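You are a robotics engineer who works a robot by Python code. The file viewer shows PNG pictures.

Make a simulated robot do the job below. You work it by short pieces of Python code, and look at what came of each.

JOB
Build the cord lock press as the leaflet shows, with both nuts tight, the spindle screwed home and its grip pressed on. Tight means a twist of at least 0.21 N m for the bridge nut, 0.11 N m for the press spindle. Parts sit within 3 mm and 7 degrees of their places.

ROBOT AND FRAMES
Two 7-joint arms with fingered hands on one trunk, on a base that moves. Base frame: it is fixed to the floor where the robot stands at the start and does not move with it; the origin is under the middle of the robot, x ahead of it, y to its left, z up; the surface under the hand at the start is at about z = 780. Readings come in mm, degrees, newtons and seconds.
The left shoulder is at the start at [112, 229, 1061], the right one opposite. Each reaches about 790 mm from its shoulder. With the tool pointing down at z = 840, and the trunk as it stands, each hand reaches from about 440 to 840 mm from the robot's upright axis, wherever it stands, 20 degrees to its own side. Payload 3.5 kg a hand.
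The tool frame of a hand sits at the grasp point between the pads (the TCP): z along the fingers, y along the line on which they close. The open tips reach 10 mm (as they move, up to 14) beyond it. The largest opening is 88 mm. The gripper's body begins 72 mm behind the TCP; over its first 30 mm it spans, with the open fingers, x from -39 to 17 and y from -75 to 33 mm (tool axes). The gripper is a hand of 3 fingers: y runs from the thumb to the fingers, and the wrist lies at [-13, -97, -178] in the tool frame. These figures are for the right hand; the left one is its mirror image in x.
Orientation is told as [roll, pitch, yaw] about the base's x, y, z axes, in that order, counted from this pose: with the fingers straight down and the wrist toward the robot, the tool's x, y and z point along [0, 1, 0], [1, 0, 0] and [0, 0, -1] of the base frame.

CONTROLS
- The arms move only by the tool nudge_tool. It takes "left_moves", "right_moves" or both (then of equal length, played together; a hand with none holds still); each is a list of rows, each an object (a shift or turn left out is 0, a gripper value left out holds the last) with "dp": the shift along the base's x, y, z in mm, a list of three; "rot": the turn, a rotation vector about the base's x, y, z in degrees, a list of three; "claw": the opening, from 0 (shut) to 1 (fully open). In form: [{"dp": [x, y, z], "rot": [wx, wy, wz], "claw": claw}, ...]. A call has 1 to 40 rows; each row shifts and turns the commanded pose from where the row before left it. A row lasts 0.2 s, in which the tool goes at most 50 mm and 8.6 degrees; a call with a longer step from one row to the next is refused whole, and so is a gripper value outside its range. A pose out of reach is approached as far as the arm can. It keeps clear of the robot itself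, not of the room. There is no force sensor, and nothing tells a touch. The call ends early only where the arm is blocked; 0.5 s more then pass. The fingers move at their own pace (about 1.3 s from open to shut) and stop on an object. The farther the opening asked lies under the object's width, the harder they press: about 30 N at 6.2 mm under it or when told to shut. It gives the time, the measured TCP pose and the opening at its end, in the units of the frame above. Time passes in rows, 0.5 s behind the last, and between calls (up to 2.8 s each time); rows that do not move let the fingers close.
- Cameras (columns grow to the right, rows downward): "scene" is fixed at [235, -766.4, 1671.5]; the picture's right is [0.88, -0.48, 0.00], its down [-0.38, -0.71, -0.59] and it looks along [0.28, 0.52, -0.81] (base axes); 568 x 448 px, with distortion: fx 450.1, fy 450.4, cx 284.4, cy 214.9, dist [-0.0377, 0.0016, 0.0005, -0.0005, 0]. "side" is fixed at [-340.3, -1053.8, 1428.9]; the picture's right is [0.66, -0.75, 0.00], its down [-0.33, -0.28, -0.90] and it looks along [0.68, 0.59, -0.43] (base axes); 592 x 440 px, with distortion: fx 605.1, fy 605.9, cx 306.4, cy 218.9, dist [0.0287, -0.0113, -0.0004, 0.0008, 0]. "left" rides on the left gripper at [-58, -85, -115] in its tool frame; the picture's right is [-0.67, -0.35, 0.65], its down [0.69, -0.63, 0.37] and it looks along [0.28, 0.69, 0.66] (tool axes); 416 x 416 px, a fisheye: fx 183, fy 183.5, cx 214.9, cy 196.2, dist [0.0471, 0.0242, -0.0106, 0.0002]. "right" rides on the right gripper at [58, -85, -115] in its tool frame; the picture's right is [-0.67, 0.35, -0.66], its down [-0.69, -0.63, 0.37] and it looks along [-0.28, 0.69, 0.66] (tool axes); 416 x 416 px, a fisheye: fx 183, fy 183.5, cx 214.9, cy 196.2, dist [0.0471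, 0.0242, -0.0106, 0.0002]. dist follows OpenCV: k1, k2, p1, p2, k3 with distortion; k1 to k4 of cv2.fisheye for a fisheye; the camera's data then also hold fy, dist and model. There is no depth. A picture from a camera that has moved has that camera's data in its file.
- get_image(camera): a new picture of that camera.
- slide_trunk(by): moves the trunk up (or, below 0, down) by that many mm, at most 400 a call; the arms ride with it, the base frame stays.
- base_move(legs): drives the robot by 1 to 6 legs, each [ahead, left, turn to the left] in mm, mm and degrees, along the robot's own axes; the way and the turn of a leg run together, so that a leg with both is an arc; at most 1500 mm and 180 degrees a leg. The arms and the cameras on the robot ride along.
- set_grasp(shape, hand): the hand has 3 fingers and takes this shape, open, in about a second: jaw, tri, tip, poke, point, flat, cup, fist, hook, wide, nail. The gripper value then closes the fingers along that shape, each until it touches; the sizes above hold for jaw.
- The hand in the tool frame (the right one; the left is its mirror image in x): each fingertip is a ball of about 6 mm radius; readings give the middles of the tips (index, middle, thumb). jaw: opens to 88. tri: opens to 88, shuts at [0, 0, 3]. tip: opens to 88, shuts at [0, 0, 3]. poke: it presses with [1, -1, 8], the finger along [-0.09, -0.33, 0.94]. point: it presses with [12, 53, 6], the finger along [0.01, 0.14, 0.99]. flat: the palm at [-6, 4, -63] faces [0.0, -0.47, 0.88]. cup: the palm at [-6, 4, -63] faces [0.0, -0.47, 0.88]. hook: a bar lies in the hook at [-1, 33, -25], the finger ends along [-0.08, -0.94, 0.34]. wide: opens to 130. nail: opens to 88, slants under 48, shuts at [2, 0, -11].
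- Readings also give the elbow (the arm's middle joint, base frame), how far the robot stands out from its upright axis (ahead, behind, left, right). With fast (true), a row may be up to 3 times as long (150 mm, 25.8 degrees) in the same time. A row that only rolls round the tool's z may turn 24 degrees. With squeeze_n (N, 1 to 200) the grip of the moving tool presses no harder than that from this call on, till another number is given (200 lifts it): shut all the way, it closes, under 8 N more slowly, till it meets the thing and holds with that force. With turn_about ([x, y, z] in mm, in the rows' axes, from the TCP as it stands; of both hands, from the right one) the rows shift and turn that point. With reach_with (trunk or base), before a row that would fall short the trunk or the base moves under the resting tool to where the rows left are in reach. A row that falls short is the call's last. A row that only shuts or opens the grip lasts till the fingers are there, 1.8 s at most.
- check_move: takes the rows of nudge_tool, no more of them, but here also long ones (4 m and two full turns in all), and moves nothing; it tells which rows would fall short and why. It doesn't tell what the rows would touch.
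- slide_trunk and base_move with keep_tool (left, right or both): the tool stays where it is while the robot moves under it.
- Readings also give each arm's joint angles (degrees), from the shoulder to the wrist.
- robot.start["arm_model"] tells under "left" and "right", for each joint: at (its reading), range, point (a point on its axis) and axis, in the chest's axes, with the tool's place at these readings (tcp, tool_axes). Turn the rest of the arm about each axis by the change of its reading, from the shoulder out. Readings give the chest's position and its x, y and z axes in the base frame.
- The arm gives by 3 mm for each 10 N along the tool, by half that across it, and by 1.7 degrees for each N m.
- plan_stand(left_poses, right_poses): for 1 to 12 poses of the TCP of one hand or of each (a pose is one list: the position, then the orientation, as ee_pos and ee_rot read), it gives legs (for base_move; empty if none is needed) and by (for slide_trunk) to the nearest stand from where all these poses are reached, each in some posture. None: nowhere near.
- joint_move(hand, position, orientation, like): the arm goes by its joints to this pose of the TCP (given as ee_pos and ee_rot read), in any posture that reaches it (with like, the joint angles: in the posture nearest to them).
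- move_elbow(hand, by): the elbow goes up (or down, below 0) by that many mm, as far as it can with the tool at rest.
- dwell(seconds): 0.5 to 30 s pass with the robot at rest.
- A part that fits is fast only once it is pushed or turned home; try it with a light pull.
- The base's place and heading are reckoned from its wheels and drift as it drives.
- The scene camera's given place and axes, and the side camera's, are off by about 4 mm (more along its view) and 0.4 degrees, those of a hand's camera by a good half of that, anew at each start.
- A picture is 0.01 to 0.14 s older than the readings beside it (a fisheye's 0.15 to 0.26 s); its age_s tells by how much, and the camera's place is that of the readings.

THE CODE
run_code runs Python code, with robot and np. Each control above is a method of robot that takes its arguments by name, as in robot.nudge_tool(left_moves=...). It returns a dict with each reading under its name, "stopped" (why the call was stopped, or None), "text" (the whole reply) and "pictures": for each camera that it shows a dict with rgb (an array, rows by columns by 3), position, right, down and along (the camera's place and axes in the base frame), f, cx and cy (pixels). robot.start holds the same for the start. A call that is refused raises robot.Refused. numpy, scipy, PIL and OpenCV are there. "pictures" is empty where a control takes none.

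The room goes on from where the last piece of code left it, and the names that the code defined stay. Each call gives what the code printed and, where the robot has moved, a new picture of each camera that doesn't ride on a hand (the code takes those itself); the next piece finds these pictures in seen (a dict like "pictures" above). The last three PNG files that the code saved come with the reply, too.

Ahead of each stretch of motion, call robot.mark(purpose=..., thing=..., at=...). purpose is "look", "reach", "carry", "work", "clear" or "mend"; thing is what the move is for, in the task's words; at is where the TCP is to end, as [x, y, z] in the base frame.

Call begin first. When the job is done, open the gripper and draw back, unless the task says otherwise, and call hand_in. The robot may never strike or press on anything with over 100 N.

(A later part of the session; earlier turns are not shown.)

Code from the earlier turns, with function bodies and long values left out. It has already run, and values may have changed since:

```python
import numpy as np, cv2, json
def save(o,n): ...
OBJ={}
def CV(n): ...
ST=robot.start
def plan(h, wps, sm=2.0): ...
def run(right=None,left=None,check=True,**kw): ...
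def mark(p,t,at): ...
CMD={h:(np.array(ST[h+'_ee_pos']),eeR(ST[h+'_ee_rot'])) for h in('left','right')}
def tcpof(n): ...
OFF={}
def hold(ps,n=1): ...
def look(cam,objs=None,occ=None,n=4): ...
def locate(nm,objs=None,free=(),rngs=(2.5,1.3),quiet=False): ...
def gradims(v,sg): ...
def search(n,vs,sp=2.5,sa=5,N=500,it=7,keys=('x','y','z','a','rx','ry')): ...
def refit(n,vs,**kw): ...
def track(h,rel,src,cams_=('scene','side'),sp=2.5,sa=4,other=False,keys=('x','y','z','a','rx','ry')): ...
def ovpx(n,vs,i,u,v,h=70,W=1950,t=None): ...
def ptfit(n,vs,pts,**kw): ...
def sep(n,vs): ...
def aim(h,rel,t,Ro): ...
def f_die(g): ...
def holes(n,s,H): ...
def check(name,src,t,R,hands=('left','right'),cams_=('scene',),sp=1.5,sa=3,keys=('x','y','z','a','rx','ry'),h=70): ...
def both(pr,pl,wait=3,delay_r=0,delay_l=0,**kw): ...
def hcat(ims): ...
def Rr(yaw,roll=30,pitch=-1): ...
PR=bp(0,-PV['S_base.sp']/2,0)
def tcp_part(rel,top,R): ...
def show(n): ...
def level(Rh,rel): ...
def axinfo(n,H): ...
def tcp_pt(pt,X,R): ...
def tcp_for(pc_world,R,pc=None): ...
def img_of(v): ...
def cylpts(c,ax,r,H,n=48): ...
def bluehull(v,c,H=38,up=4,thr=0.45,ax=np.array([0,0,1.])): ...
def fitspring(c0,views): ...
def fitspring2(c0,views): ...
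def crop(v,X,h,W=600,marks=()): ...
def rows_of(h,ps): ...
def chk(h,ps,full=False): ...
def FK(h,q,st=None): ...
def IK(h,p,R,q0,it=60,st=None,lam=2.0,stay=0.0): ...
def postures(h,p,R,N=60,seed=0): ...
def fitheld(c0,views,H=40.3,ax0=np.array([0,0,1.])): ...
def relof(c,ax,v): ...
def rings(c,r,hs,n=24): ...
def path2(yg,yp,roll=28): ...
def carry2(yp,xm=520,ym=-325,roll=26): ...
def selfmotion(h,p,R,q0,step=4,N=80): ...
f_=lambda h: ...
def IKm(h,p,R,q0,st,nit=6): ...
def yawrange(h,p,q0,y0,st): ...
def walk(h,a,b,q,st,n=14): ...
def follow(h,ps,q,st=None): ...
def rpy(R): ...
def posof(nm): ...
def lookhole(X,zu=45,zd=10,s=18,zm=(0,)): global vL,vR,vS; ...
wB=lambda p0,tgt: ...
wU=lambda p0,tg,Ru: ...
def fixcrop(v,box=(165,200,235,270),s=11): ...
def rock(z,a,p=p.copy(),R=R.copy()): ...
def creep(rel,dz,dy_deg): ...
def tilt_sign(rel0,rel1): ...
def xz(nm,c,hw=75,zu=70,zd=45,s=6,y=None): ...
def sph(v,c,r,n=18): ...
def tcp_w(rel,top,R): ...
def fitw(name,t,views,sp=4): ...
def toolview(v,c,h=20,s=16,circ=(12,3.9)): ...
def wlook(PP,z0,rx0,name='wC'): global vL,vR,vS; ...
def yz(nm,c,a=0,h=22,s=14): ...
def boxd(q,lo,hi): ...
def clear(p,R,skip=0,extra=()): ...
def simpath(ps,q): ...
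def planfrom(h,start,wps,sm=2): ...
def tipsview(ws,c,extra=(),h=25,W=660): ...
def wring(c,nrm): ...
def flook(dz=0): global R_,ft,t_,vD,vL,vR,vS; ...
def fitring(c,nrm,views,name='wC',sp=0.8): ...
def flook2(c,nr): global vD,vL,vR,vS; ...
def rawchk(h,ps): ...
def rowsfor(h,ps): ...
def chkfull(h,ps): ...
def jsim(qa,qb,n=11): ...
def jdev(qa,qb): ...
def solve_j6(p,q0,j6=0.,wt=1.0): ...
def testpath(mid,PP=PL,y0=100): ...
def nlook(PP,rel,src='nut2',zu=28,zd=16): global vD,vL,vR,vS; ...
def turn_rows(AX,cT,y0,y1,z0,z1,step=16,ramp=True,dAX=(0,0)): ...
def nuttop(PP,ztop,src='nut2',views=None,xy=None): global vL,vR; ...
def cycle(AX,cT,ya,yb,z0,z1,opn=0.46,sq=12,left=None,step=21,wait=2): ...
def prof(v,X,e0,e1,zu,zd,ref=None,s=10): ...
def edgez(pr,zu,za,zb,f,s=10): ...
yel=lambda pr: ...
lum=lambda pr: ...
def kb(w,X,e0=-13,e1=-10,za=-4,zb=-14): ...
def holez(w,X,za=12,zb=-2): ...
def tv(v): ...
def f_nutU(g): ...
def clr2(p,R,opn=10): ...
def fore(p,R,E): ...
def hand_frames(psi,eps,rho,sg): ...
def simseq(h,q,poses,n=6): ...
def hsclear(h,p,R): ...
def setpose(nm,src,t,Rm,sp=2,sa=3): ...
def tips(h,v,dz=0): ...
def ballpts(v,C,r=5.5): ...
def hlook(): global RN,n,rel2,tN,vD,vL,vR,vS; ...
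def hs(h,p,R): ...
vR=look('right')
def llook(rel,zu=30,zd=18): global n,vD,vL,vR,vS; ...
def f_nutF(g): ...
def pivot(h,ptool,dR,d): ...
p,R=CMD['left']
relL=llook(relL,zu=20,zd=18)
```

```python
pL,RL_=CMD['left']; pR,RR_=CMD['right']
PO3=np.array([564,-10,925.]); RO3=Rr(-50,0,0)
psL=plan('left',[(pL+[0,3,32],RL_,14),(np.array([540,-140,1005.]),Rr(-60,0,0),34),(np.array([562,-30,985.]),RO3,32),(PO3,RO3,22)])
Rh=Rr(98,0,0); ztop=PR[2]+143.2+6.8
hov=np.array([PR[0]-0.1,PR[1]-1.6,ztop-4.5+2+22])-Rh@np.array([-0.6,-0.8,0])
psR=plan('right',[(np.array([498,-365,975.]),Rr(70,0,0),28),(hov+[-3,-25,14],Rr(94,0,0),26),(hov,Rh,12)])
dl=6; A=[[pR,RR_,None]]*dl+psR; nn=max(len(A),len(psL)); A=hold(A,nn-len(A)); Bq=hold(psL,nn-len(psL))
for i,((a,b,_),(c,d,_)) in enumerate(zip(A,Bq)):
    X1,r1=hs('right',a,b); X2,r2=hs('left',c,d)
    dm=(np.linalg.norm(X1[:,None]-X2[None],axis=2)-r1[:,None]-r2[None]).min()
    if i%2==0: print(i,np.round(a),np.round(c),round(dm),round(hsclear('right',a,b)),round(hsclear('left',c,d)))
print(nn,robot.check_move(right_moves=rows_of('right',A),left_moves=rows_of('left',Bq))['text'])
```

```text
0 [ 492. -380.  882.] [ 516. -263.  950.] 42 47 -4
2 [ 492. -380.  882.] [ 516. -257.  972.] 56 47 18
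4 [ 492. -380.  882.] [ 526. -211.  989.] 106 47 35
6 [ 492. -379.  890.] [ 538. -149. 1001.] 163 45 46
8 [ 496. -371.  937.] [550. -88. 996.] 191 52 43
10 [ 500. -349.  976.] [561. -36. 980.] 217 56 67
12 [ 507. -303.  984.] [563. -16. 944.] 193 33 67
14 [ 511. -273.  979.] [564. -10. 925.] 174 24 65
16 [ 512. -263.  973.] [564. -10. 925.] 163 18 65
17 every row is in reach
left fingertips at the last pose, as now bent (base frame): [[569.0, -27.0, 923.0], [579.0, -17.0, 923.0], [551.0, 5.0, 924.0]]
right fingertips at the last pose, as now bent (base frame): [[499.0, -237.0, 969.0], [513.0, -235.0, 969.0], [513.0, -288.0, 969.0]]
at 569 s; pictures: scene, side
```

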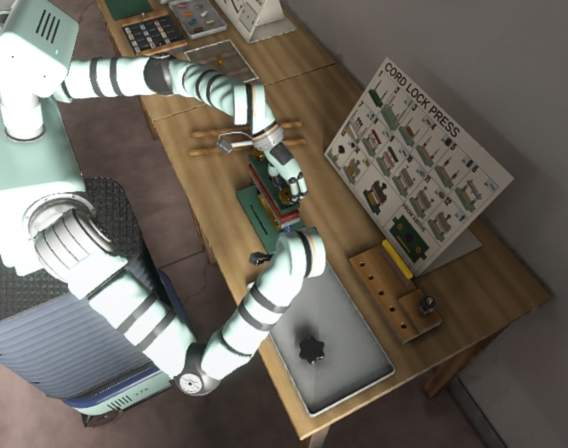

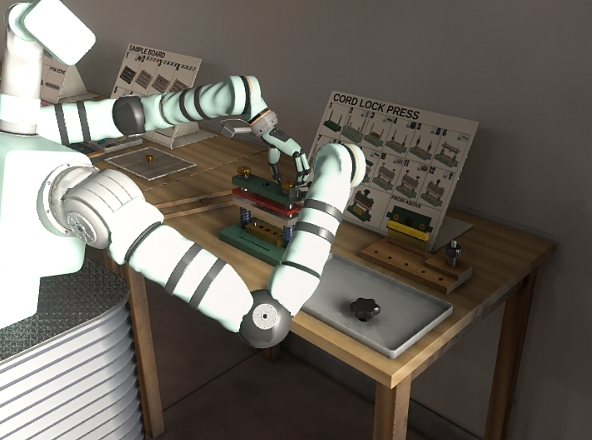

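```python
mark('clear','right bridge nut',list(PO3))
run(left=[[pL,RL_,0.46]])
mark('reach','right bridge nut',list(hov-[0,0,22]))
run(right=hold(A,3),left=hold(Bq,3))
print(ST['right_joint angles'],ST["right joints allow a turn about the tool's z of"])
t=nuttop(PR,ztop,src='nutX'); pt,Rt=tcpof(vR); print('true',pt,'off',OFF['right'][0],'nut in tool',Rt.T@(t-pt))
```

```text
t 569.9 left [514.6, -262.7, 947.9] [0.3, -3.4, -69.8] err [-1.1   0.54  1.29] [0.11 0.06 0.21] w 39.6 [[-7.1, 26.0, 4.1], [6.8, 26.2, 3.1], [-0.7, -27.2, 2.5]]
t 574.9 right [509.6, -261.1, 971.9] [0.1, -0.1, 97.9] err [-2.48  1.62 -1.48] [ 0.09  0.11 -0.1 ] w 39.5 [[6.2, 26.0, 2.8], [-6.6, 26.3, 3.0], [0.5, -27.1, 2.9]]
t 574.9 left [563.8, -9.5, 927.7] [-0.3, 0.3, -50.2] err [-0.2  0.5  2.7] [ 0.04  0.42 -0.2 ] w 39.9 [[-7.1, 26.0, 4.1], [6.8, 26.2, 3.1], [-0.7, -27.2, 2.5]]
[68.4, 63.5, -12.7, 92.7, 161.4, -134.5, 0.7] [150.0, 0.0]
true [ 510.07 -260.54  972.  ] off [-2.01  2.18 -1.38] [0.13 0.03 0.03]
true [562.82  -8.28 928.33] off [-1.18  1.72  3.33] [ 0.06  0.38 -0.08]
{'right528': (41, 0.38), 'left529': (46, 0.17)}
nutF {'x': 512.97, 'y': -262.41, 'z': 953.55, 'a': 0.0, 'rx': 0.0, 'ry': 0.0}
in tool [-2.61 -2.31 18.44] [ 0.1  -0.12 98.03] {'right528': 41, 'left529': 46}
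top over stud top [ 0.09 -0.58  6.47]
true [ 510.07 -260.54  972.  ] off [-2.01  2.18 -1.38] nut in tool [-2.61 -2.31 18.44]
at 575 s; pictures: scene, side, a.png
```

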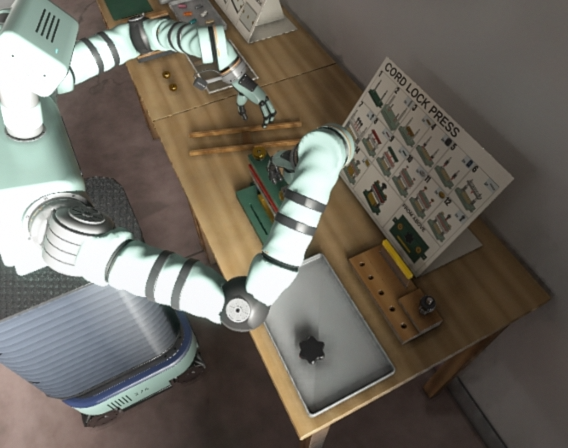

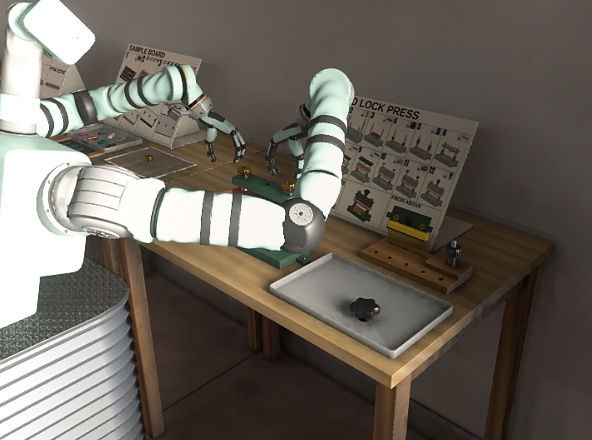

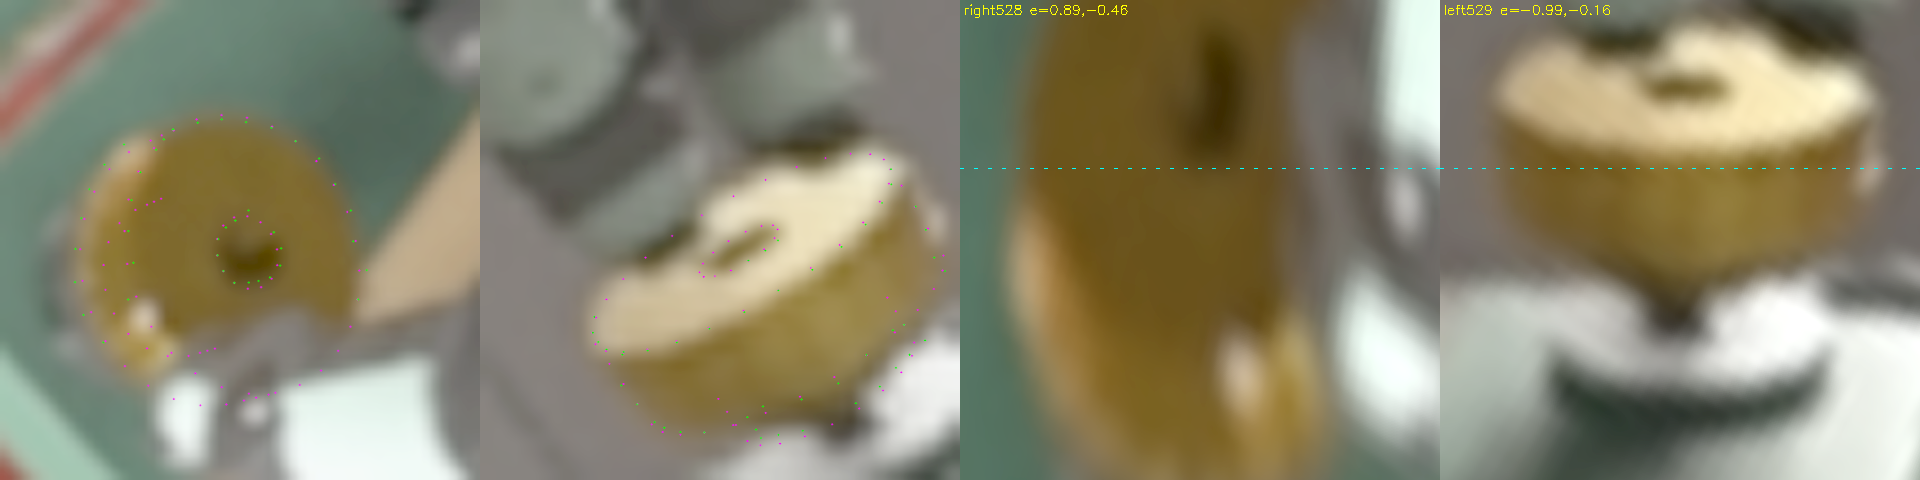

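```python
AX=np.array([514.3,-263.7]); cT=np.array([-0.6,-0.8,0]); ztop=953.55
z0=ztop-3.5; pgr=np.array([AX[0],AX[1],z0])-Rh@cT
A=plan('right',[(pgr+[0,0,8],Rh,8),(pgr,Rh,5)],1.0)
A+=[[pgr,Rh,None],[pgr,Rh,0.0]]
T_=turn_rows(AX,cT,98,-66,z0,z0-1.4,step=15,dAX=(-0.8,1.0))
print(chkfull('right',A+T_))
mark('work','right bridge nut',list(pgr))
run(right=hold(A+T_,3),squeeze_n=12)
print(ST['right_joint angles'],ST['right_elbow'])
t=nuttop(PR,ztop-0.6,src='nutX'); pt,Rt=tcpof(vR); print('true',pt,'off',OFF['right'][0],'nut in tool',Rt.T@(t-pt))
```

```text
every row is in reach
right fingertips at the last pose, as now bent (base frame): [[529.0, -283.0, 944.0], [516.0, -289.0, 944.0], [501.0, -237.0, 944.0]]
t 580.1 right [511.7, -263.1, 945.8] [0.3, 0.1, -66.2] err [-2.67  0.09 -2.85] [ 0.21 -0.23 -0.2 ] w 25.5 [[8.2, 17.9, 3.0], [-6.1, 17.7, 2.8], [0.0, -19.3, 2.3]]
[135.4, 72.6, -108.9, 118.3, 127.3, -120.0, 173.1] [307.8, -413.5, 1202.3]
true [ 511.53 -261.87  946.97] off [-2.84  1.31 -1.68] [ 0.4  -0.16 -0.17]
true [562.5   -9.54 927.78] off [-1.5   0.46  2.78] [ 0.13  0.39 -0.09]
{'right530': (40, 0.28), 'left531': (27, 0.17)}
nutF {'x': 512.89, 'y': -263.26, 'z': 953.13, 'a': 0.0, 'rx': 0.0, 'ry': 0.0}
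in tool [ 0.72  1.78 -6.17] [ -0.09  -0.44 -66.17] {'right530': 40, 'left531': 27}
top over stud top [ 0.01 -1.43  6.06]
true [ 511.53 -261.87  946.97] off [-2.84  1.31 -1.68] nut in tool [ 0.72  1.78 -6.17]
at 580 s; pictures: scene, side, a.png
```

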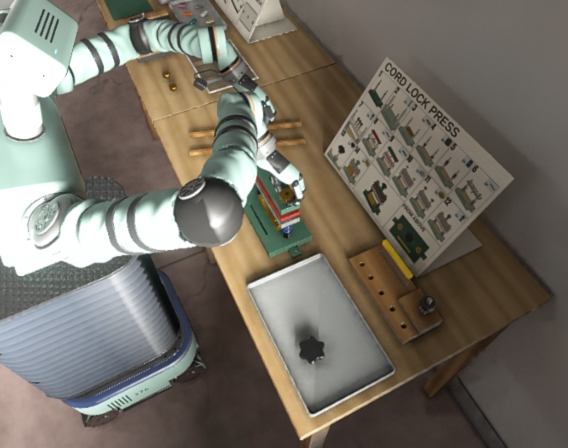

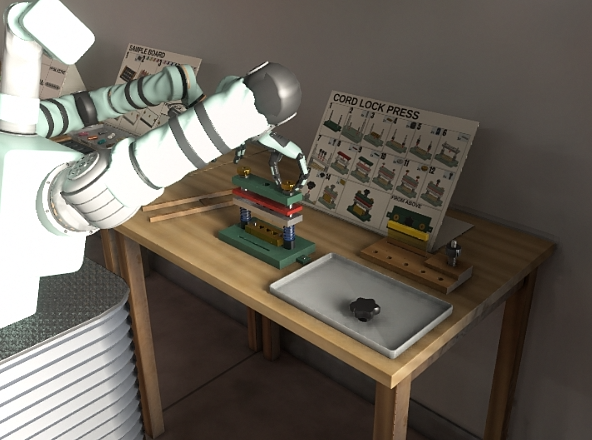

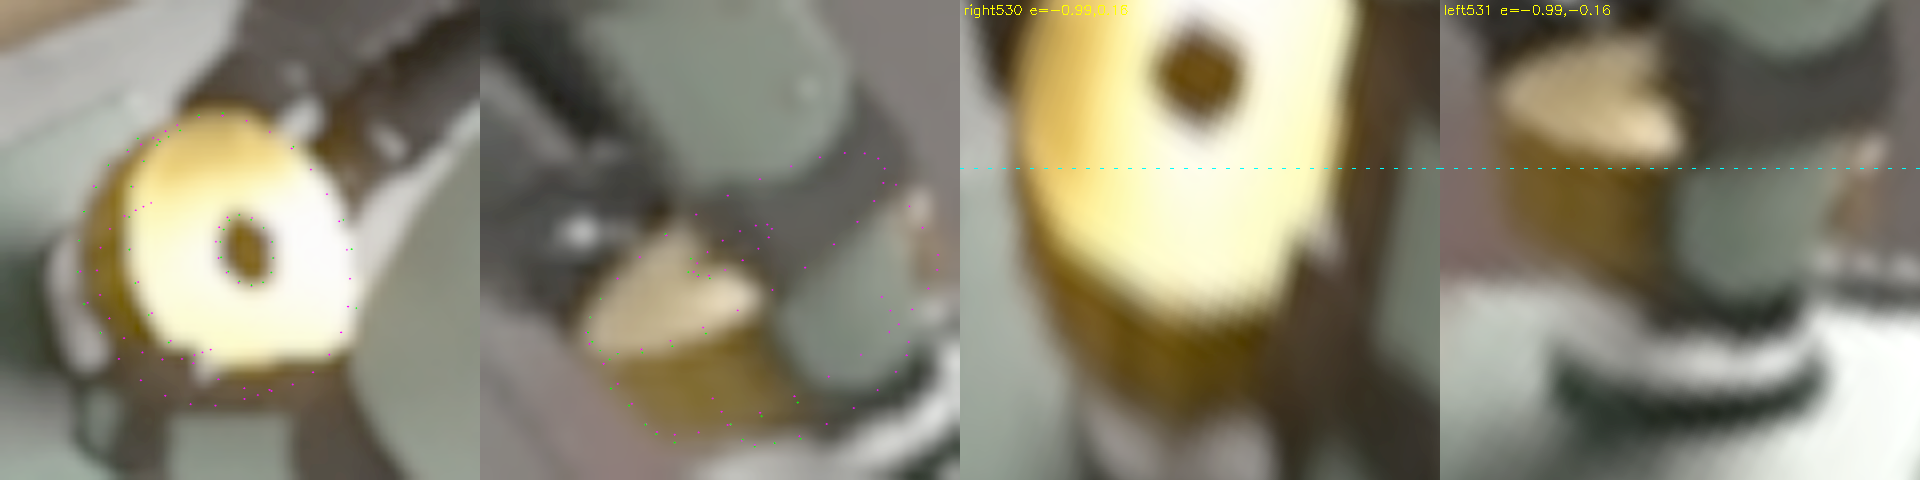

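```python
AX=np.array([514.9,-263.7]); zt=PR[2]+143.2+6.0
for i in range(3):
    z0=zt-3.3
    r=cycle(AX,cT,98,-62,z0,z0-0.7,wait=1 if i<2 else 3)
    zt-=0.556
    if r['stopped']: print(r['stopped']); break
t=nuttop(PR,zt,src='nutX'); pt,Rt=tcpof(vR); print('expected',zt-PR[2]-143.2,'off',OFF['right'][0],'nut in tool',Rt.T@(t-pt))
```

```text
t 586.4 right [515.0, -263.5, 948.3] [0.0, -0.1, -62.1] err [-0.81  0.62 -0.78] [-0.09 -0.05 -0.1 ] w 20.6 [[8.1, 14.0, 4.0], [-7.2, 15.9, 2.5], [0.1, -20.7, 1.8]]
t 593.1 right [512.7, -264.9, 947.5] [0.2, 0.2, -62.2] err [-3.11 -0.78 -1.02] [ 0.27 -0.08 -0.2 ] w 22.0 [[8.1, 16.0, 2.3], [-7.2, 15.9, 2.5], [-2.3, -20.3, 1.6]]
t 600.0 right [512.5, -263.6, 947.1] [0.4, 0.0, -62.2] err [-3.31  0.52 -0.87] [ 0.19 -0.35 -0.2 ] w 22.6 [[8.2, 14.4, 3.6], [-6.9, 16.9, 4.3], [-0.5, -18.7, 2.2]]
true [ 513.41 -262.34  946.82] off [-2.39  1.78 -1.14] [ 0.38 -0.25 -0.15]
true [562.62  -9.09 928.09] off [-1.38  0.91  3.09] [ 0.12  0.36 -0.08]
{'right532': (36, 0.26), 'left533': (30, 0.17)}
nutF {'x': 512.66, 'y': -263.23, 'z': 951.32, 'a': 0.0, 'rx': 0.0, 'ry': 0.0}
in tool [-1.05  0.42 -4.51] [  0.02  -0.48 -62.15] {'right532': 36, 'left533': 30}
top over stud top [-0.22 -1.4   4.25]
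expected 4.331999999999823 off [-2.39  1.78 -1.14] nut in tool [-1.05  0.42 -4.51]
at 600 s; pictures: scene, side, a.png
```

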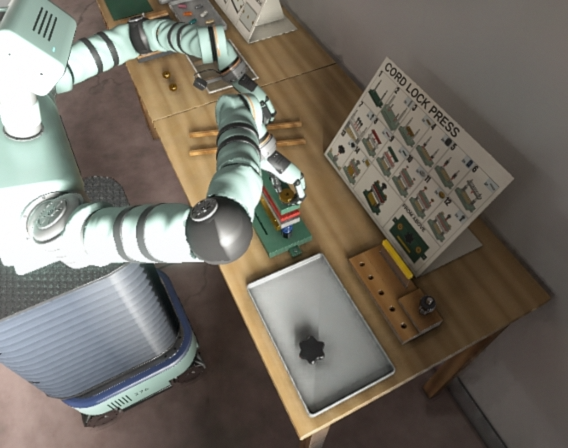

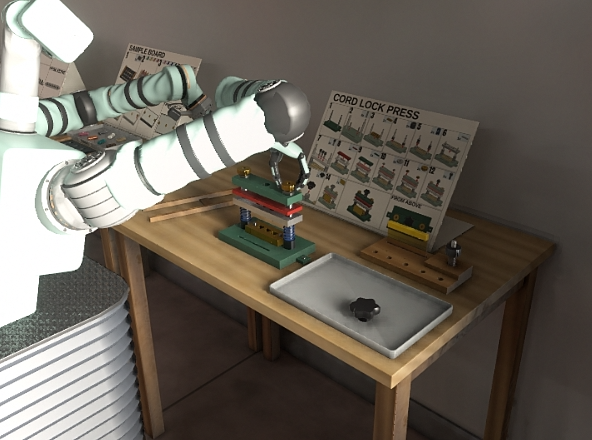

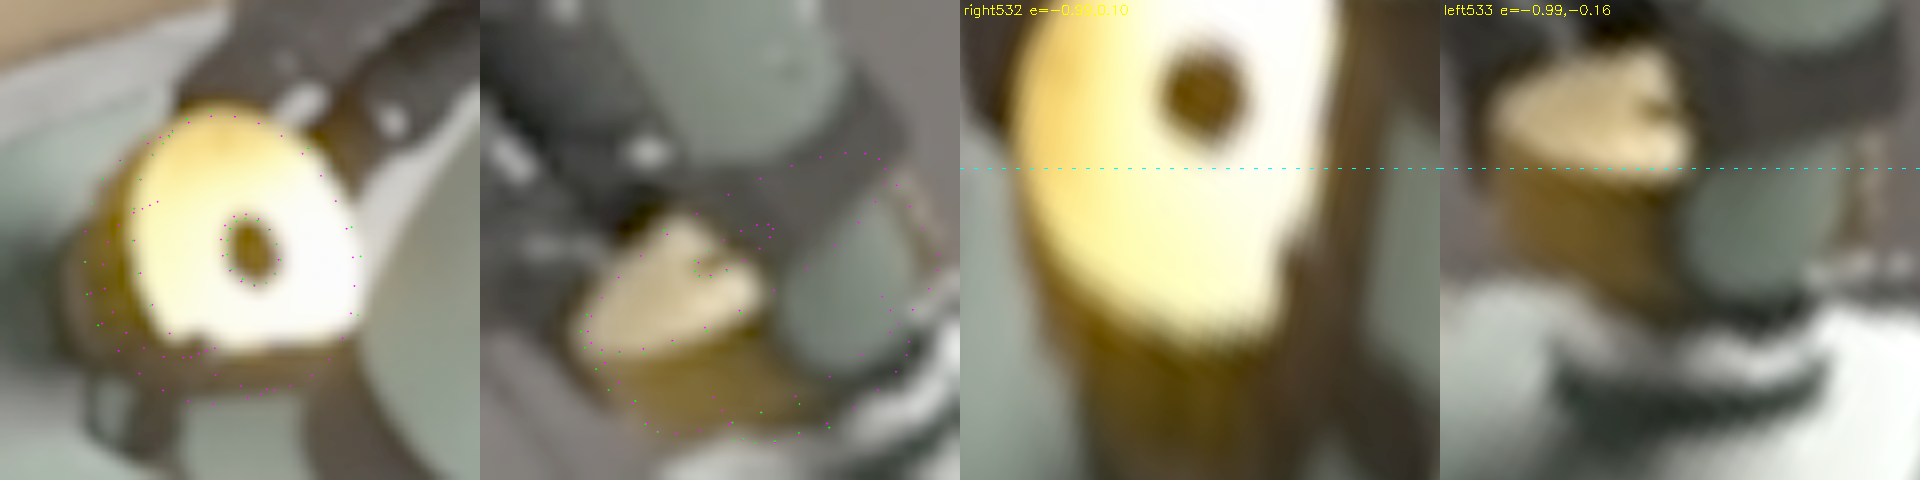

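```python
AX=np.array([514.7,-263.4])
for i in range(4):
    z0=zt-3.6
    r=cycle(AX,cT,98,-62,z0,z0-0.7,wait=1 if i<3 else 3)
    zt-=0.556
    if r['stopped']: print(r['stopped']); break
t=nuttop(PR,zt,src='nutX'); pt,Rt=tcpof(vR); print('expected',zt-PR[2]-143.2,'off',OFF['right'][0],'nut in tool',Rt.T@(t-pt))
```

```text
t 606.2 right [513.3, -263.9, 945.7] [0.2, -0.1, -62.0] err [-2.31 -0.08 -1.41] [ 0.01 -0.22  0.  ] w 20.9 [[7.8, 14.8, 4.3], [-7.8, 15.0, 3.3], [-0.2, -21.2, 2.1]]
t 612.6 right [514.3, -263.9, 944.5] [0.1, 0.0, -61.9] err [-1.31 -0.08 -2.05] [ 0.05 -0.09  0.1 ] w 21.5 [[7.7, 14.3, 4.3], [-7.2, 15.9, 3.1], [1.1, -19.9, 2.4]]
t 619.2 right [512.0, -263.1, 944.3] [0.2, -0.1, -61.8] err [-3.61  0.72 -1.7 ] [ 0.01 -0.22  0.2 ] w 22.9 [[7.4, 15.8, 3.7], [-8.3, 15.3, 3.0], [0.1, -19.4, 2.5]]
t 625.8 right [513.8, -263.0, 944.1] [0.2, -0.1, -62.0] err [-1.81  0.82 -1.34] [ 0.01 -0.22  0.  ] w 22.7 [[8.5, 14.0, 2.2], [-5.9, 15.6, 4.6], [2.1, -20.7, 1.7]]
true [ 513.81 -262.2   944.3 ] off [-1.79  1.63 -1.14] [ 0.08 -0.16 -0.05]
true [563.33  -9.51 927.51] off [-0.67  0.49  2.51] [ 0.11  0.4  -0.08]
{'right534': (34, 0.15), 'left535': (19, 0.32)}
nutF {'x': 512.6, 'y': -262.64, 'z': 949.29, 'a': 0.0, 'rx': 0.0, 'ry': 0.0}
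in tool [-1.26 -0.17 -4.99] [  0.1   -0.16 -62.05] {'right534': 34, 'left535': 19}
top over stud top [-0.28 -0.82  2.21]
expected 2.107999999999663 off [-1.79  1.63 -1.14] nut in tool [-1.26 -0.17 -4.99]
at 626 s; pictures: scene, side, a.png
```

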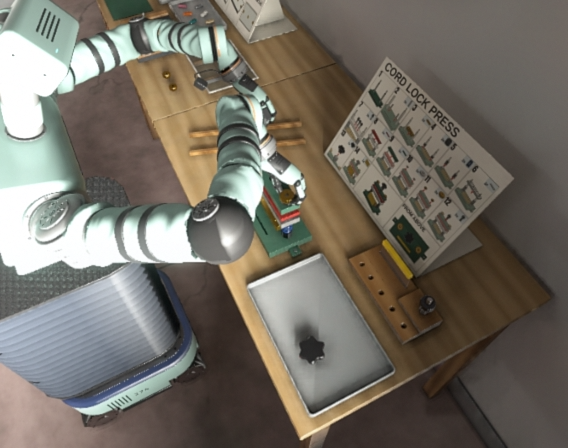

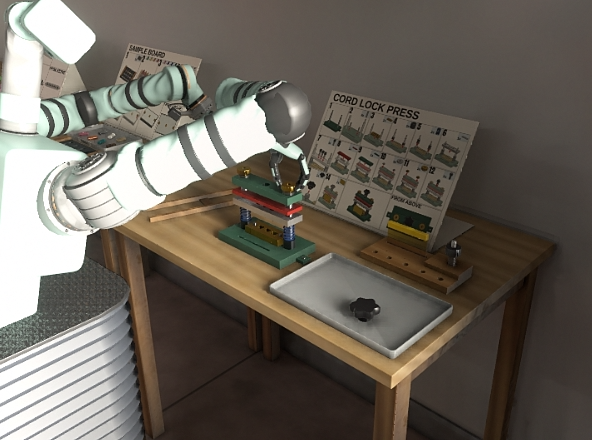

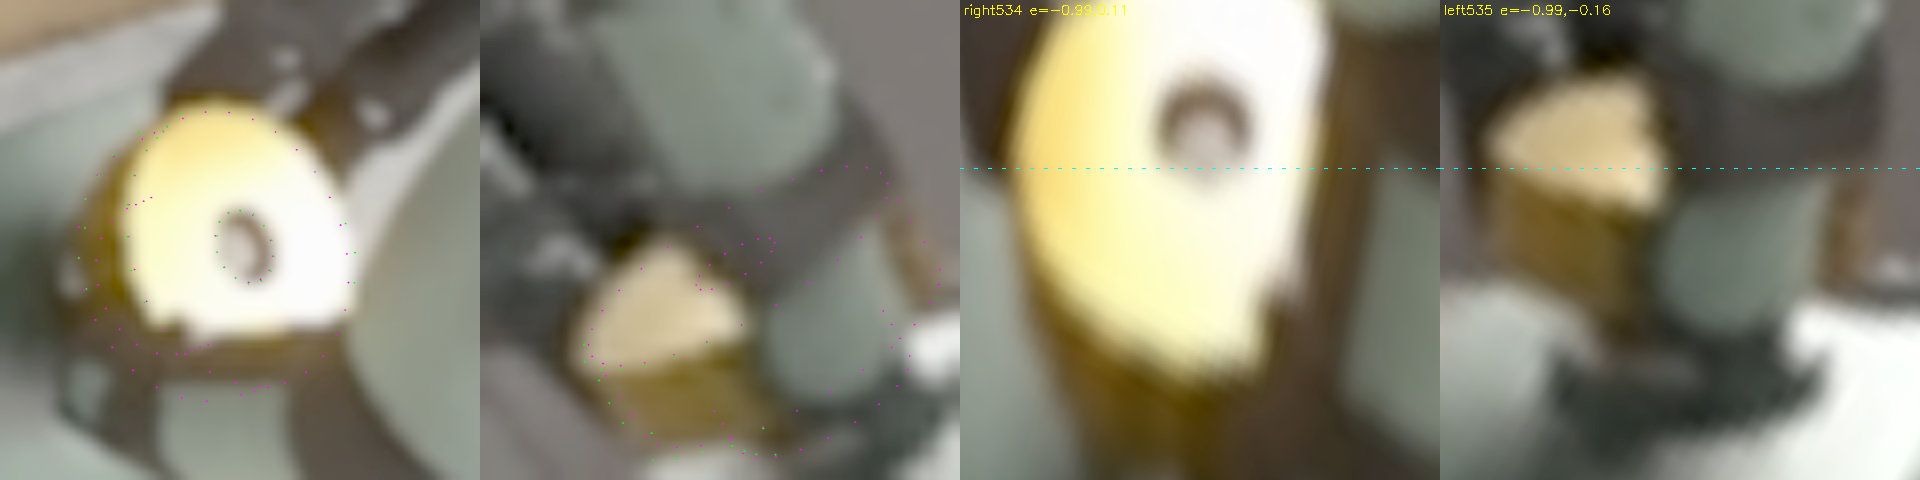

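```python
z0=zt-3.8
r=cycle(AX,cT,98,-50,z0,z0-0.4,sq=24,step=12,wait=3)
zt-=0.5
t=nuttop(PR,zt,src='nutX'); pt,Rt=tcpof(vR); print('expected',zt-PR[2]-143.2,'off',OFF['right'][0],'nut in tool',Rt.T@(t-pt))
```

```text
t 633.5 right [513.5, -264.7, 943.7] [0.3, -0.2, -49.8] err [-2.17 -1.07 -1.29] [ 0.04 -0.36  0.2 ] w 19.9 [[6.9, 16.2, 3.6], [-7.5, 14.5, 2.6], [-0.6, -19.9, 1.9]]
true [ 512.17 -263.27  943.89] off [-3.5   0.36 -1.1 ] [ 0.23 -0.35  0.12]
true [562.87  -9.61 927.9 ] off [-1.13  0.39  2.9 ] [ 0.13  0.39 -0.09]
{'right536': (38, 0.28), 'left537': (38, 0.22)}
nutF {'x': 513.05, 'y': -263.35, 'z': 948.45, 'a': 0.0, 'rx': 0.0, 'ry': 0.0}
in tool [ 0.66  0.63 -4.55] [  0.23  -0.37 -49.88] {'right536': 38, 'left537': 38}
top over stud top [ 0.17 -1.52  1.37]
expected 1.607999999999663 off [-3.5   0.36 -1.1 ] nut in tool [ 0.66  0.63 -4.55]
at 634 s; pictures: scene, side, a.png
```

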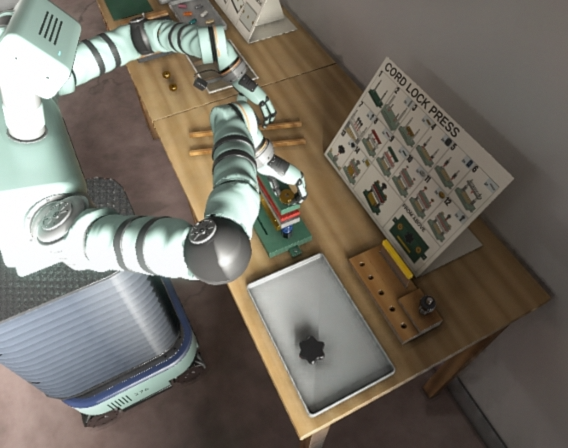

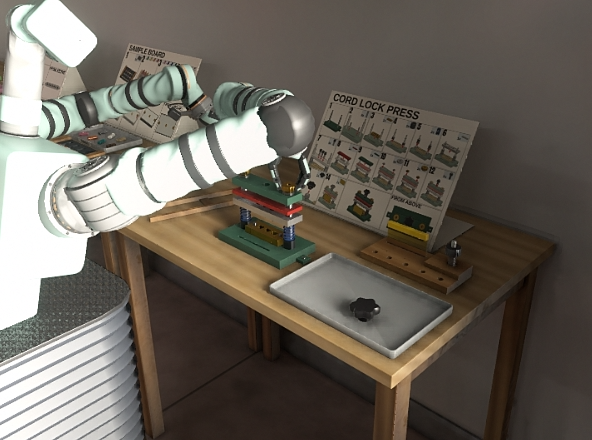

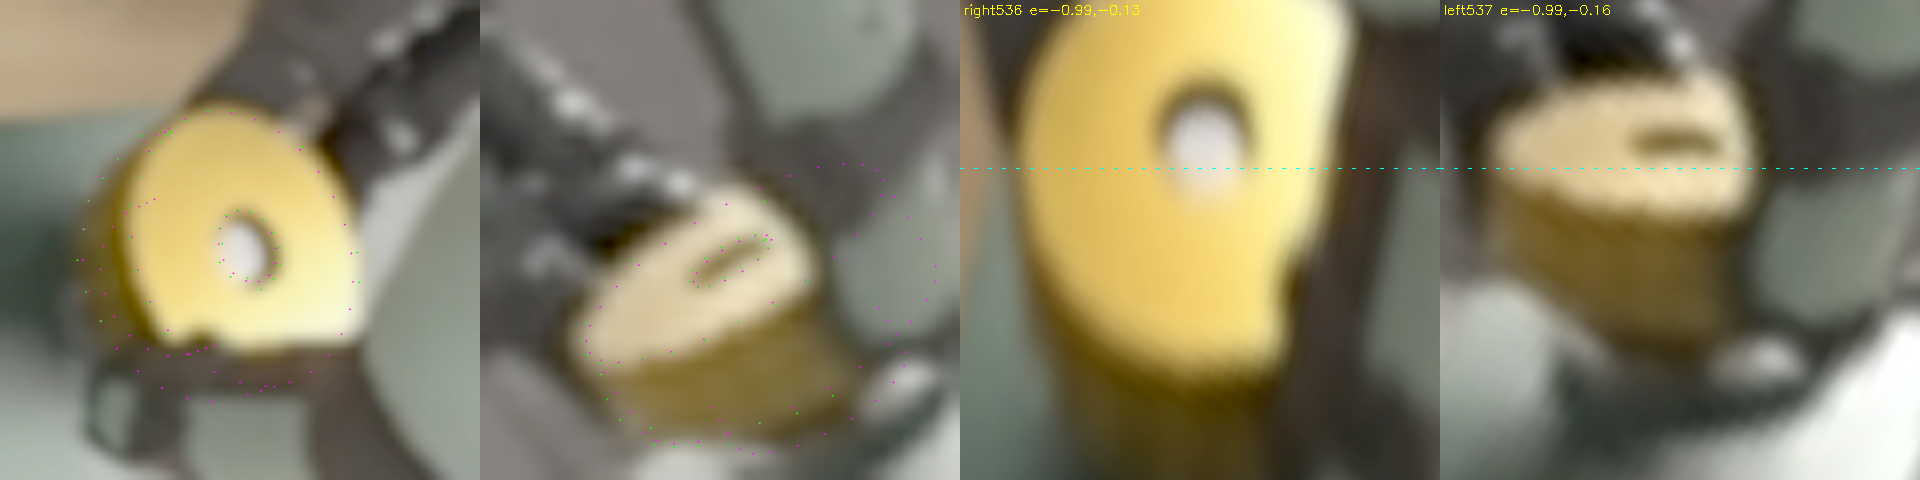

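```python
z0=zt-4.0
r=cycle(AX,cT,70,-30,z0,z0-0.1,sq=30,step=7,wait=3)
print(ST['right_ee_rot'],ST['right_fingertips'])
t=nuttop(PR,zt,src='nutX'); pt,Rt=tcpof(vR); print('off',OFF['right'][0],'nut in tool',Rt.T@(t-pt))
```

```text
t 641.5 right [515.0, -258.3, 942.8] [0.2, -0.3, -29.4] err [-0.69  4.98 -1.79] [ 0.03 -0.36  0.6 ] w 17.8 [[6.9, 12.5, 3.2], [-9.6, 16.7, 3.4], [-0.7, -17.5, 2.1]]
[0.2, -0.3, -29.4] [[6.9, 12.5, 3.2], [-9.6, 16.7, 3.4], [-0.7, -17.5, 2.1]]
true [ 514.36 -258.44  943.28] off [-1.33  4.84 -1.31] [ 0.09 -0.4   0.46]
true [563.7   -7.47 927.58] off [-0.3   2.53  2.58] [ 0.01  0.44 -0.08]
{'right538': (26, 0.3), 'left539': (30, 0.21)}
nutF {'x': 513.14, 'y': -262.97, 'z': 948.5, 'a': 0.0, 'rx': 0.0, 'ry': 0.0}
in tool [-4.52  1.19 -5.24] [  0.37  -0.19 -29.54] {'right538': 26, 'left539': 30}
top over stud top [ 0.25 -1.14  1.43]
off [-1.33  4.84 -1.31] nut in tool [-4.52  1.19 -5.24]
at 641 s; pictures: scene, side, a.png
```

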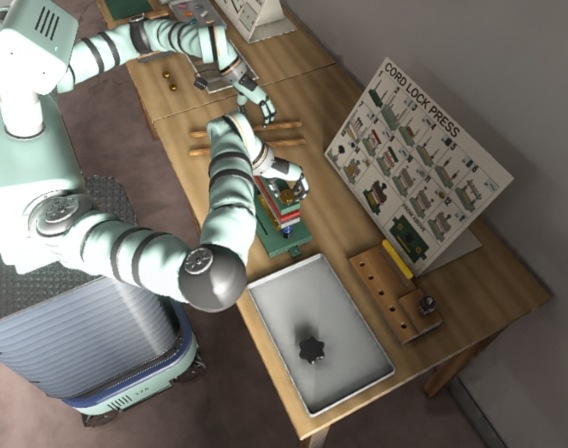

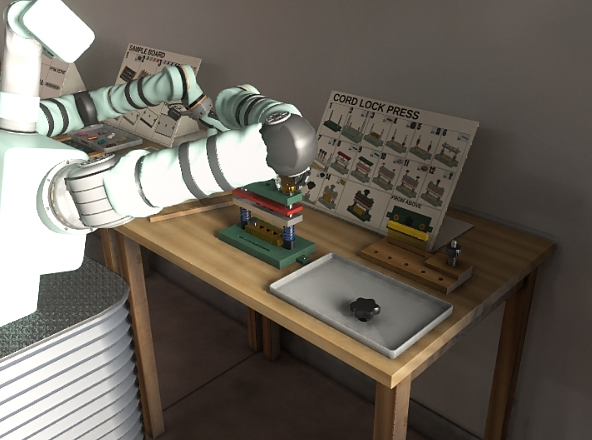

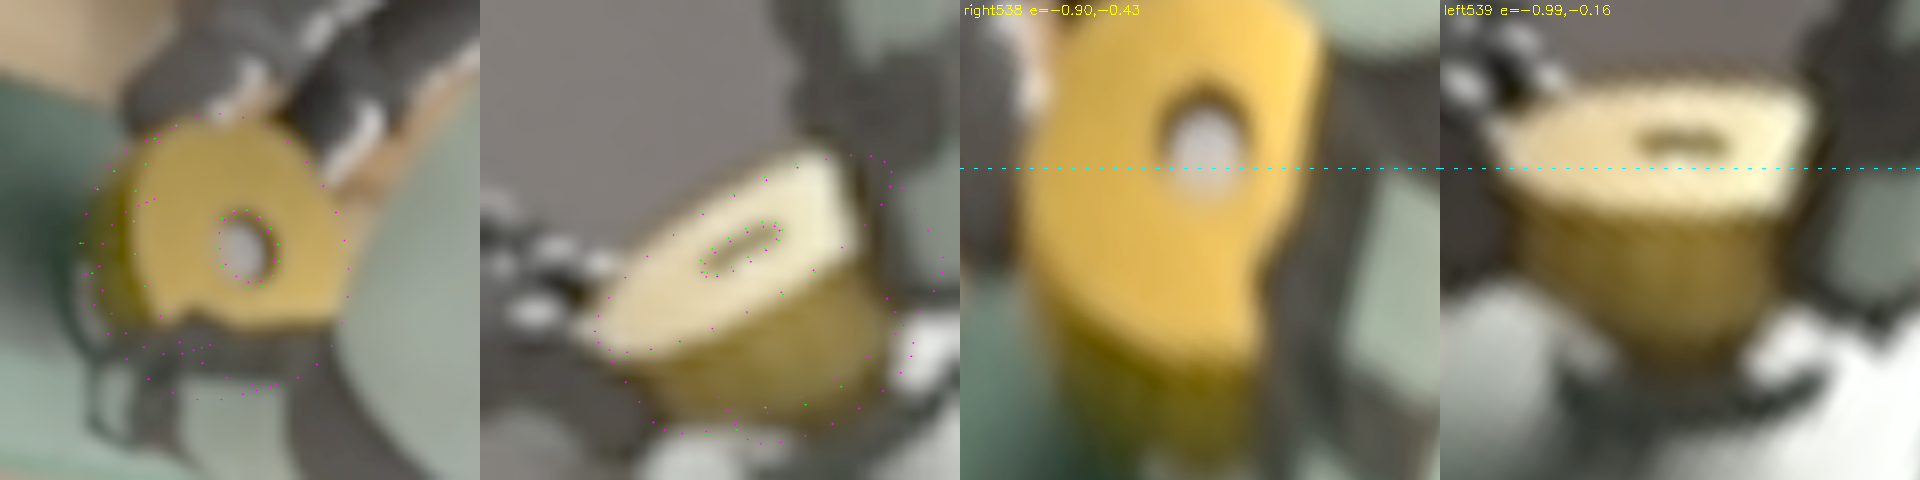

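```python
p,R=CMD['right']
run(right=[[p,R,0.42]]); y_free=ST['right_ee_rot'][2]
A=[[p,R,0.0]]+turn_rows(AX,cT,-30,-56,p[2],p[2],step=5,ramp=False)
r=run(right=hold(A,3),squeeze_n=30)
print(ST['right_joint angles'])
vR=look('right'); locate(vR)
```

```text
t 642.8 right [511.8, -260.8, 943.4] [0.0, 0.1, -29.7] err [-3.89  2.48 -1.19] [0.05 0.09 0.3 ] w 38.0 [[7.0, 25.4, 3.1], [-8.1, 25.1, 3.5], [-0.2, -25.6, 2.7]]
t 645.9 right [514.5, -260.7, 943.5] [0.2, 0.0, -55.4] err [-1.14  3.03 -1.09] [ 0.11 -0.17  0.6 ] w 19.8 [[7.7, 16.4, 3.0], [-7.2, 20.5, 2.8], [-2.6, -17.9, 1.7]]
[121.5, 76.9, -92.4, 122.0, 121.8, -124.9, 166.4]
{'right540': (192, 0.15)}
right540 res [-1.06  0.73  0.85  0.17  0.17 -0.01] true [ 513.48 -259.31  944.16] off [-2.16  4.42 -0.43] [ 0.27 -0.02  0.63]
at 646 s; pictures: scene, side
```

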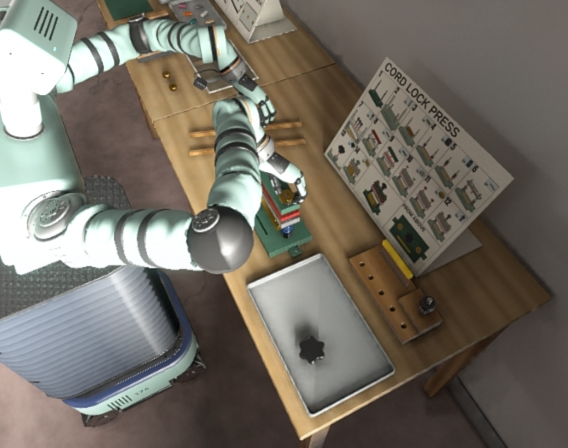

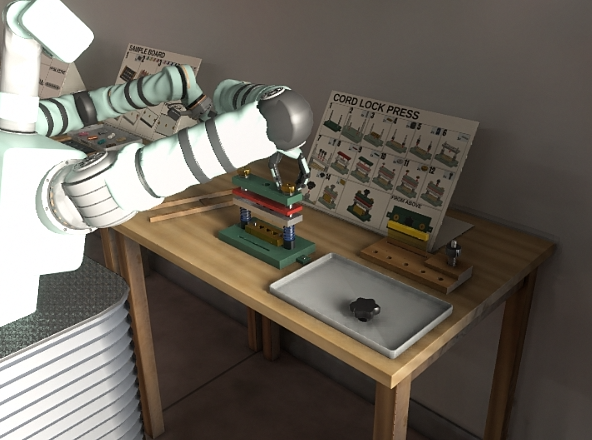

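```python
p,R=CMD['right']
mark('clear','right bridge nut',list(p+[0,0,30]))
run(right=hold([[p,R,0.5]],1))
vR=look('right'); locate(vR)
vS=look('scene'); vD=look('side'); vL=look('left'); locate(vL,quiet=True)
SPX=np.array([667,-565,840.])
print([k for k in OBJ if k.startswith('sp') or 'spin' in k])
save(hcat([crop(w,SPX,45,480) for w in (vS,vD,'right213','right255')]),'a.png')
save(hcat([crop(w,SPX,45,480) for w in ('right176','right177','right270','right457')]),'b.png')
```

```text
t 647.5 right [512.1, -262.2, 943.3] [0.1, 0.1, -55.8] err [-3.54  1.53 -1.29] [ 0.14 -0.03  0.2 ] w 44.1 [[7.2, 27.8, 2.6], [-6.6, 28.2, 2.9], [0.0, -29.1, 1.6]]
{'right541': (204, 0.17)}
right541 res [-0.19  0.4   0.82  0.17  0.12 -0.07] true [ 512.59 -261.05  944.2 ] off [-3.05  2.67 -0.39] [0.37 0.07 0.17]
true [562.88  -8.53 927.68] off [-1.12  1.47  2.68] [ 0.06  0.38 -0.08]
['sp1', 'sp2']
at 648 s; pictures: scene, side, a.png, b.png
```

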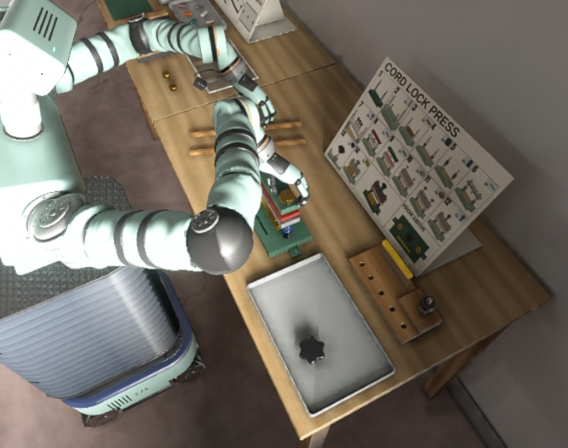

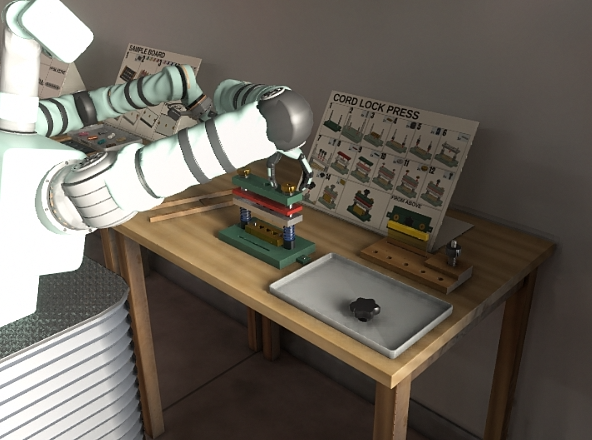

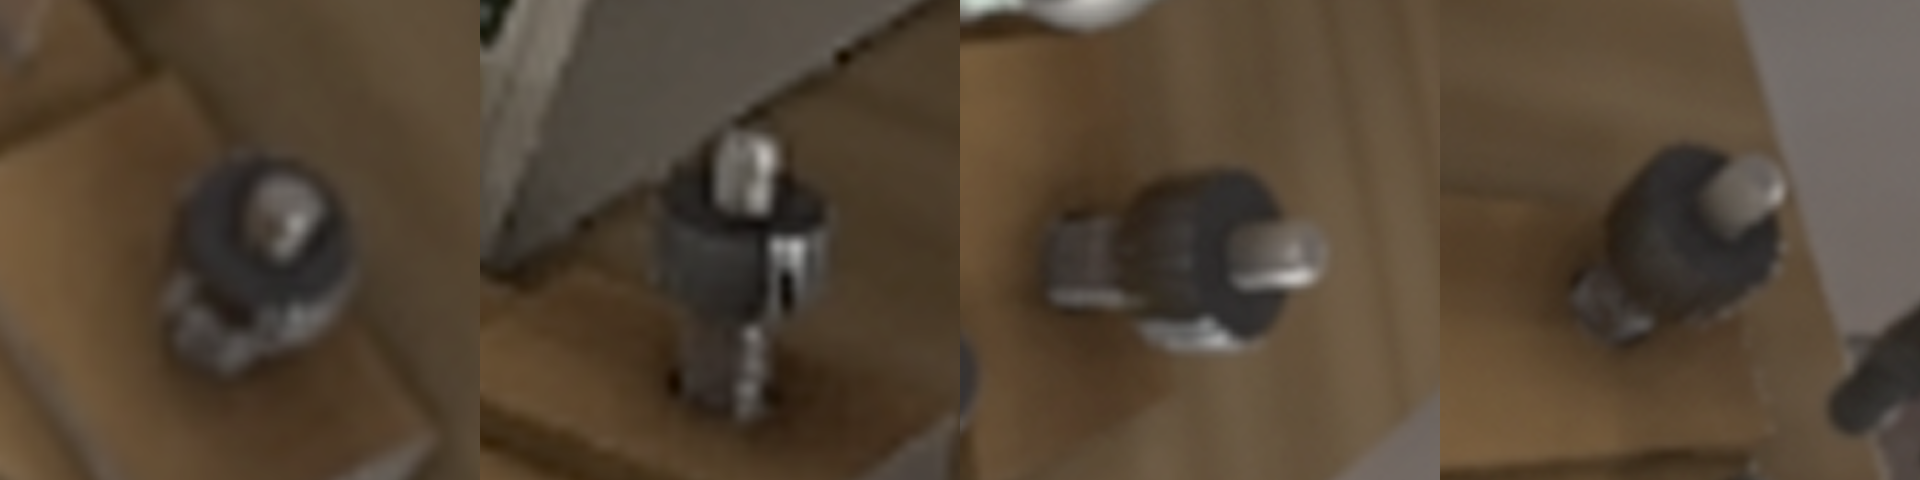

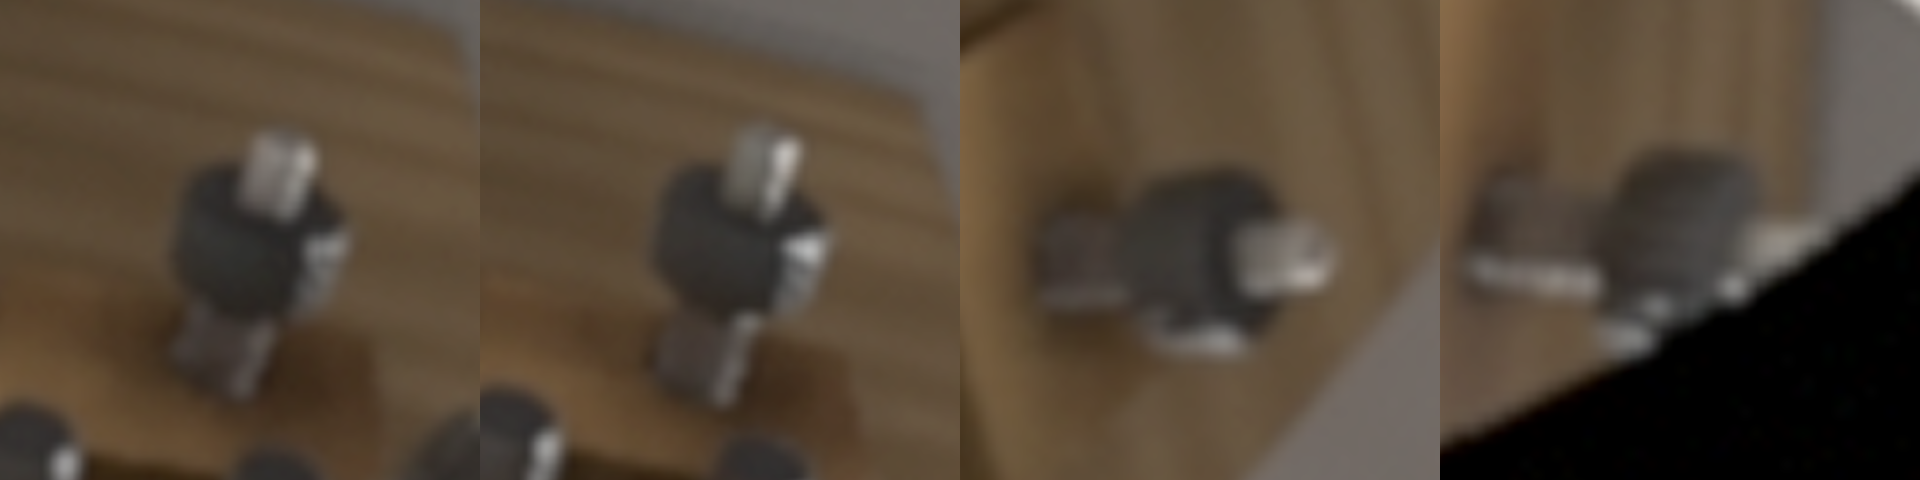

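```python
mark('work','right bridge nut',list(CMD['right'][0]))
AX=np.array([515.2,-264.0]); z0=CMD['right'][0][2]-0.4
p,R=CMD['right']
A=turn_rows(AX,cT,-56,-12,p[2],z0,step=22)
A+=[[A[-1][0],A[-1][1],None],[A[-1][0],A[-1][1],0.0]]
A+=turn_rows(AX,cT,-12,-42,z0,z0,step=5,ramp=False)
r=run(right=hold(A,2),squeeze_n=42)
vR=look('right'); locate(vR)
p,R=CMD['right']
mark('clear','right bridge nut',list(p+[0,0,30]))
run(right=hold([[p,R,0.5]],1),squeeze_n=12)
vR=look('right'); locate(vR)
```

```text
t 651.9 right [513.5, -263.0, 942.4] [0.2, 0.2, -41.7] err [-2.7   1.09 -1.79] [0.28 0.02 0.3 ] w 18.4 [[9.7, 14.1, 2.4], [-6.9, 16.2, 2.4], [-6.5, -16.6, 0.8]]
{'right545': (207, 0.17)}
right545 res [-0.76  0.88  0.98  0.06  0.08 -0.08] true [ 512.95 -261.75  943.26] off [-3.25  2.34 -0.93] [0.44 0.05 0.26]
t 653.5 right [513.6, -263.1, 942.2] [0.1, 0.3, -42.1] err [-2.6   0.99 -1.99] [ 0.28  0.16 -0.1 ] w 44.5 [[8.2, 28.1, 3.0], [-7.8, 27.8, 2.8], [0.1, -29.4, 2.4]]
{'right546': (212, 0.14)}
right546 res [-0.49  1.06  1.17  0.11 -0.02 -0.02] true [ 513.11 -261.58  943.42] off [-3.09  2.51 -0.77] [ 0.44  0.08 -0.16]
at 654 s; pictures: scene, side
```

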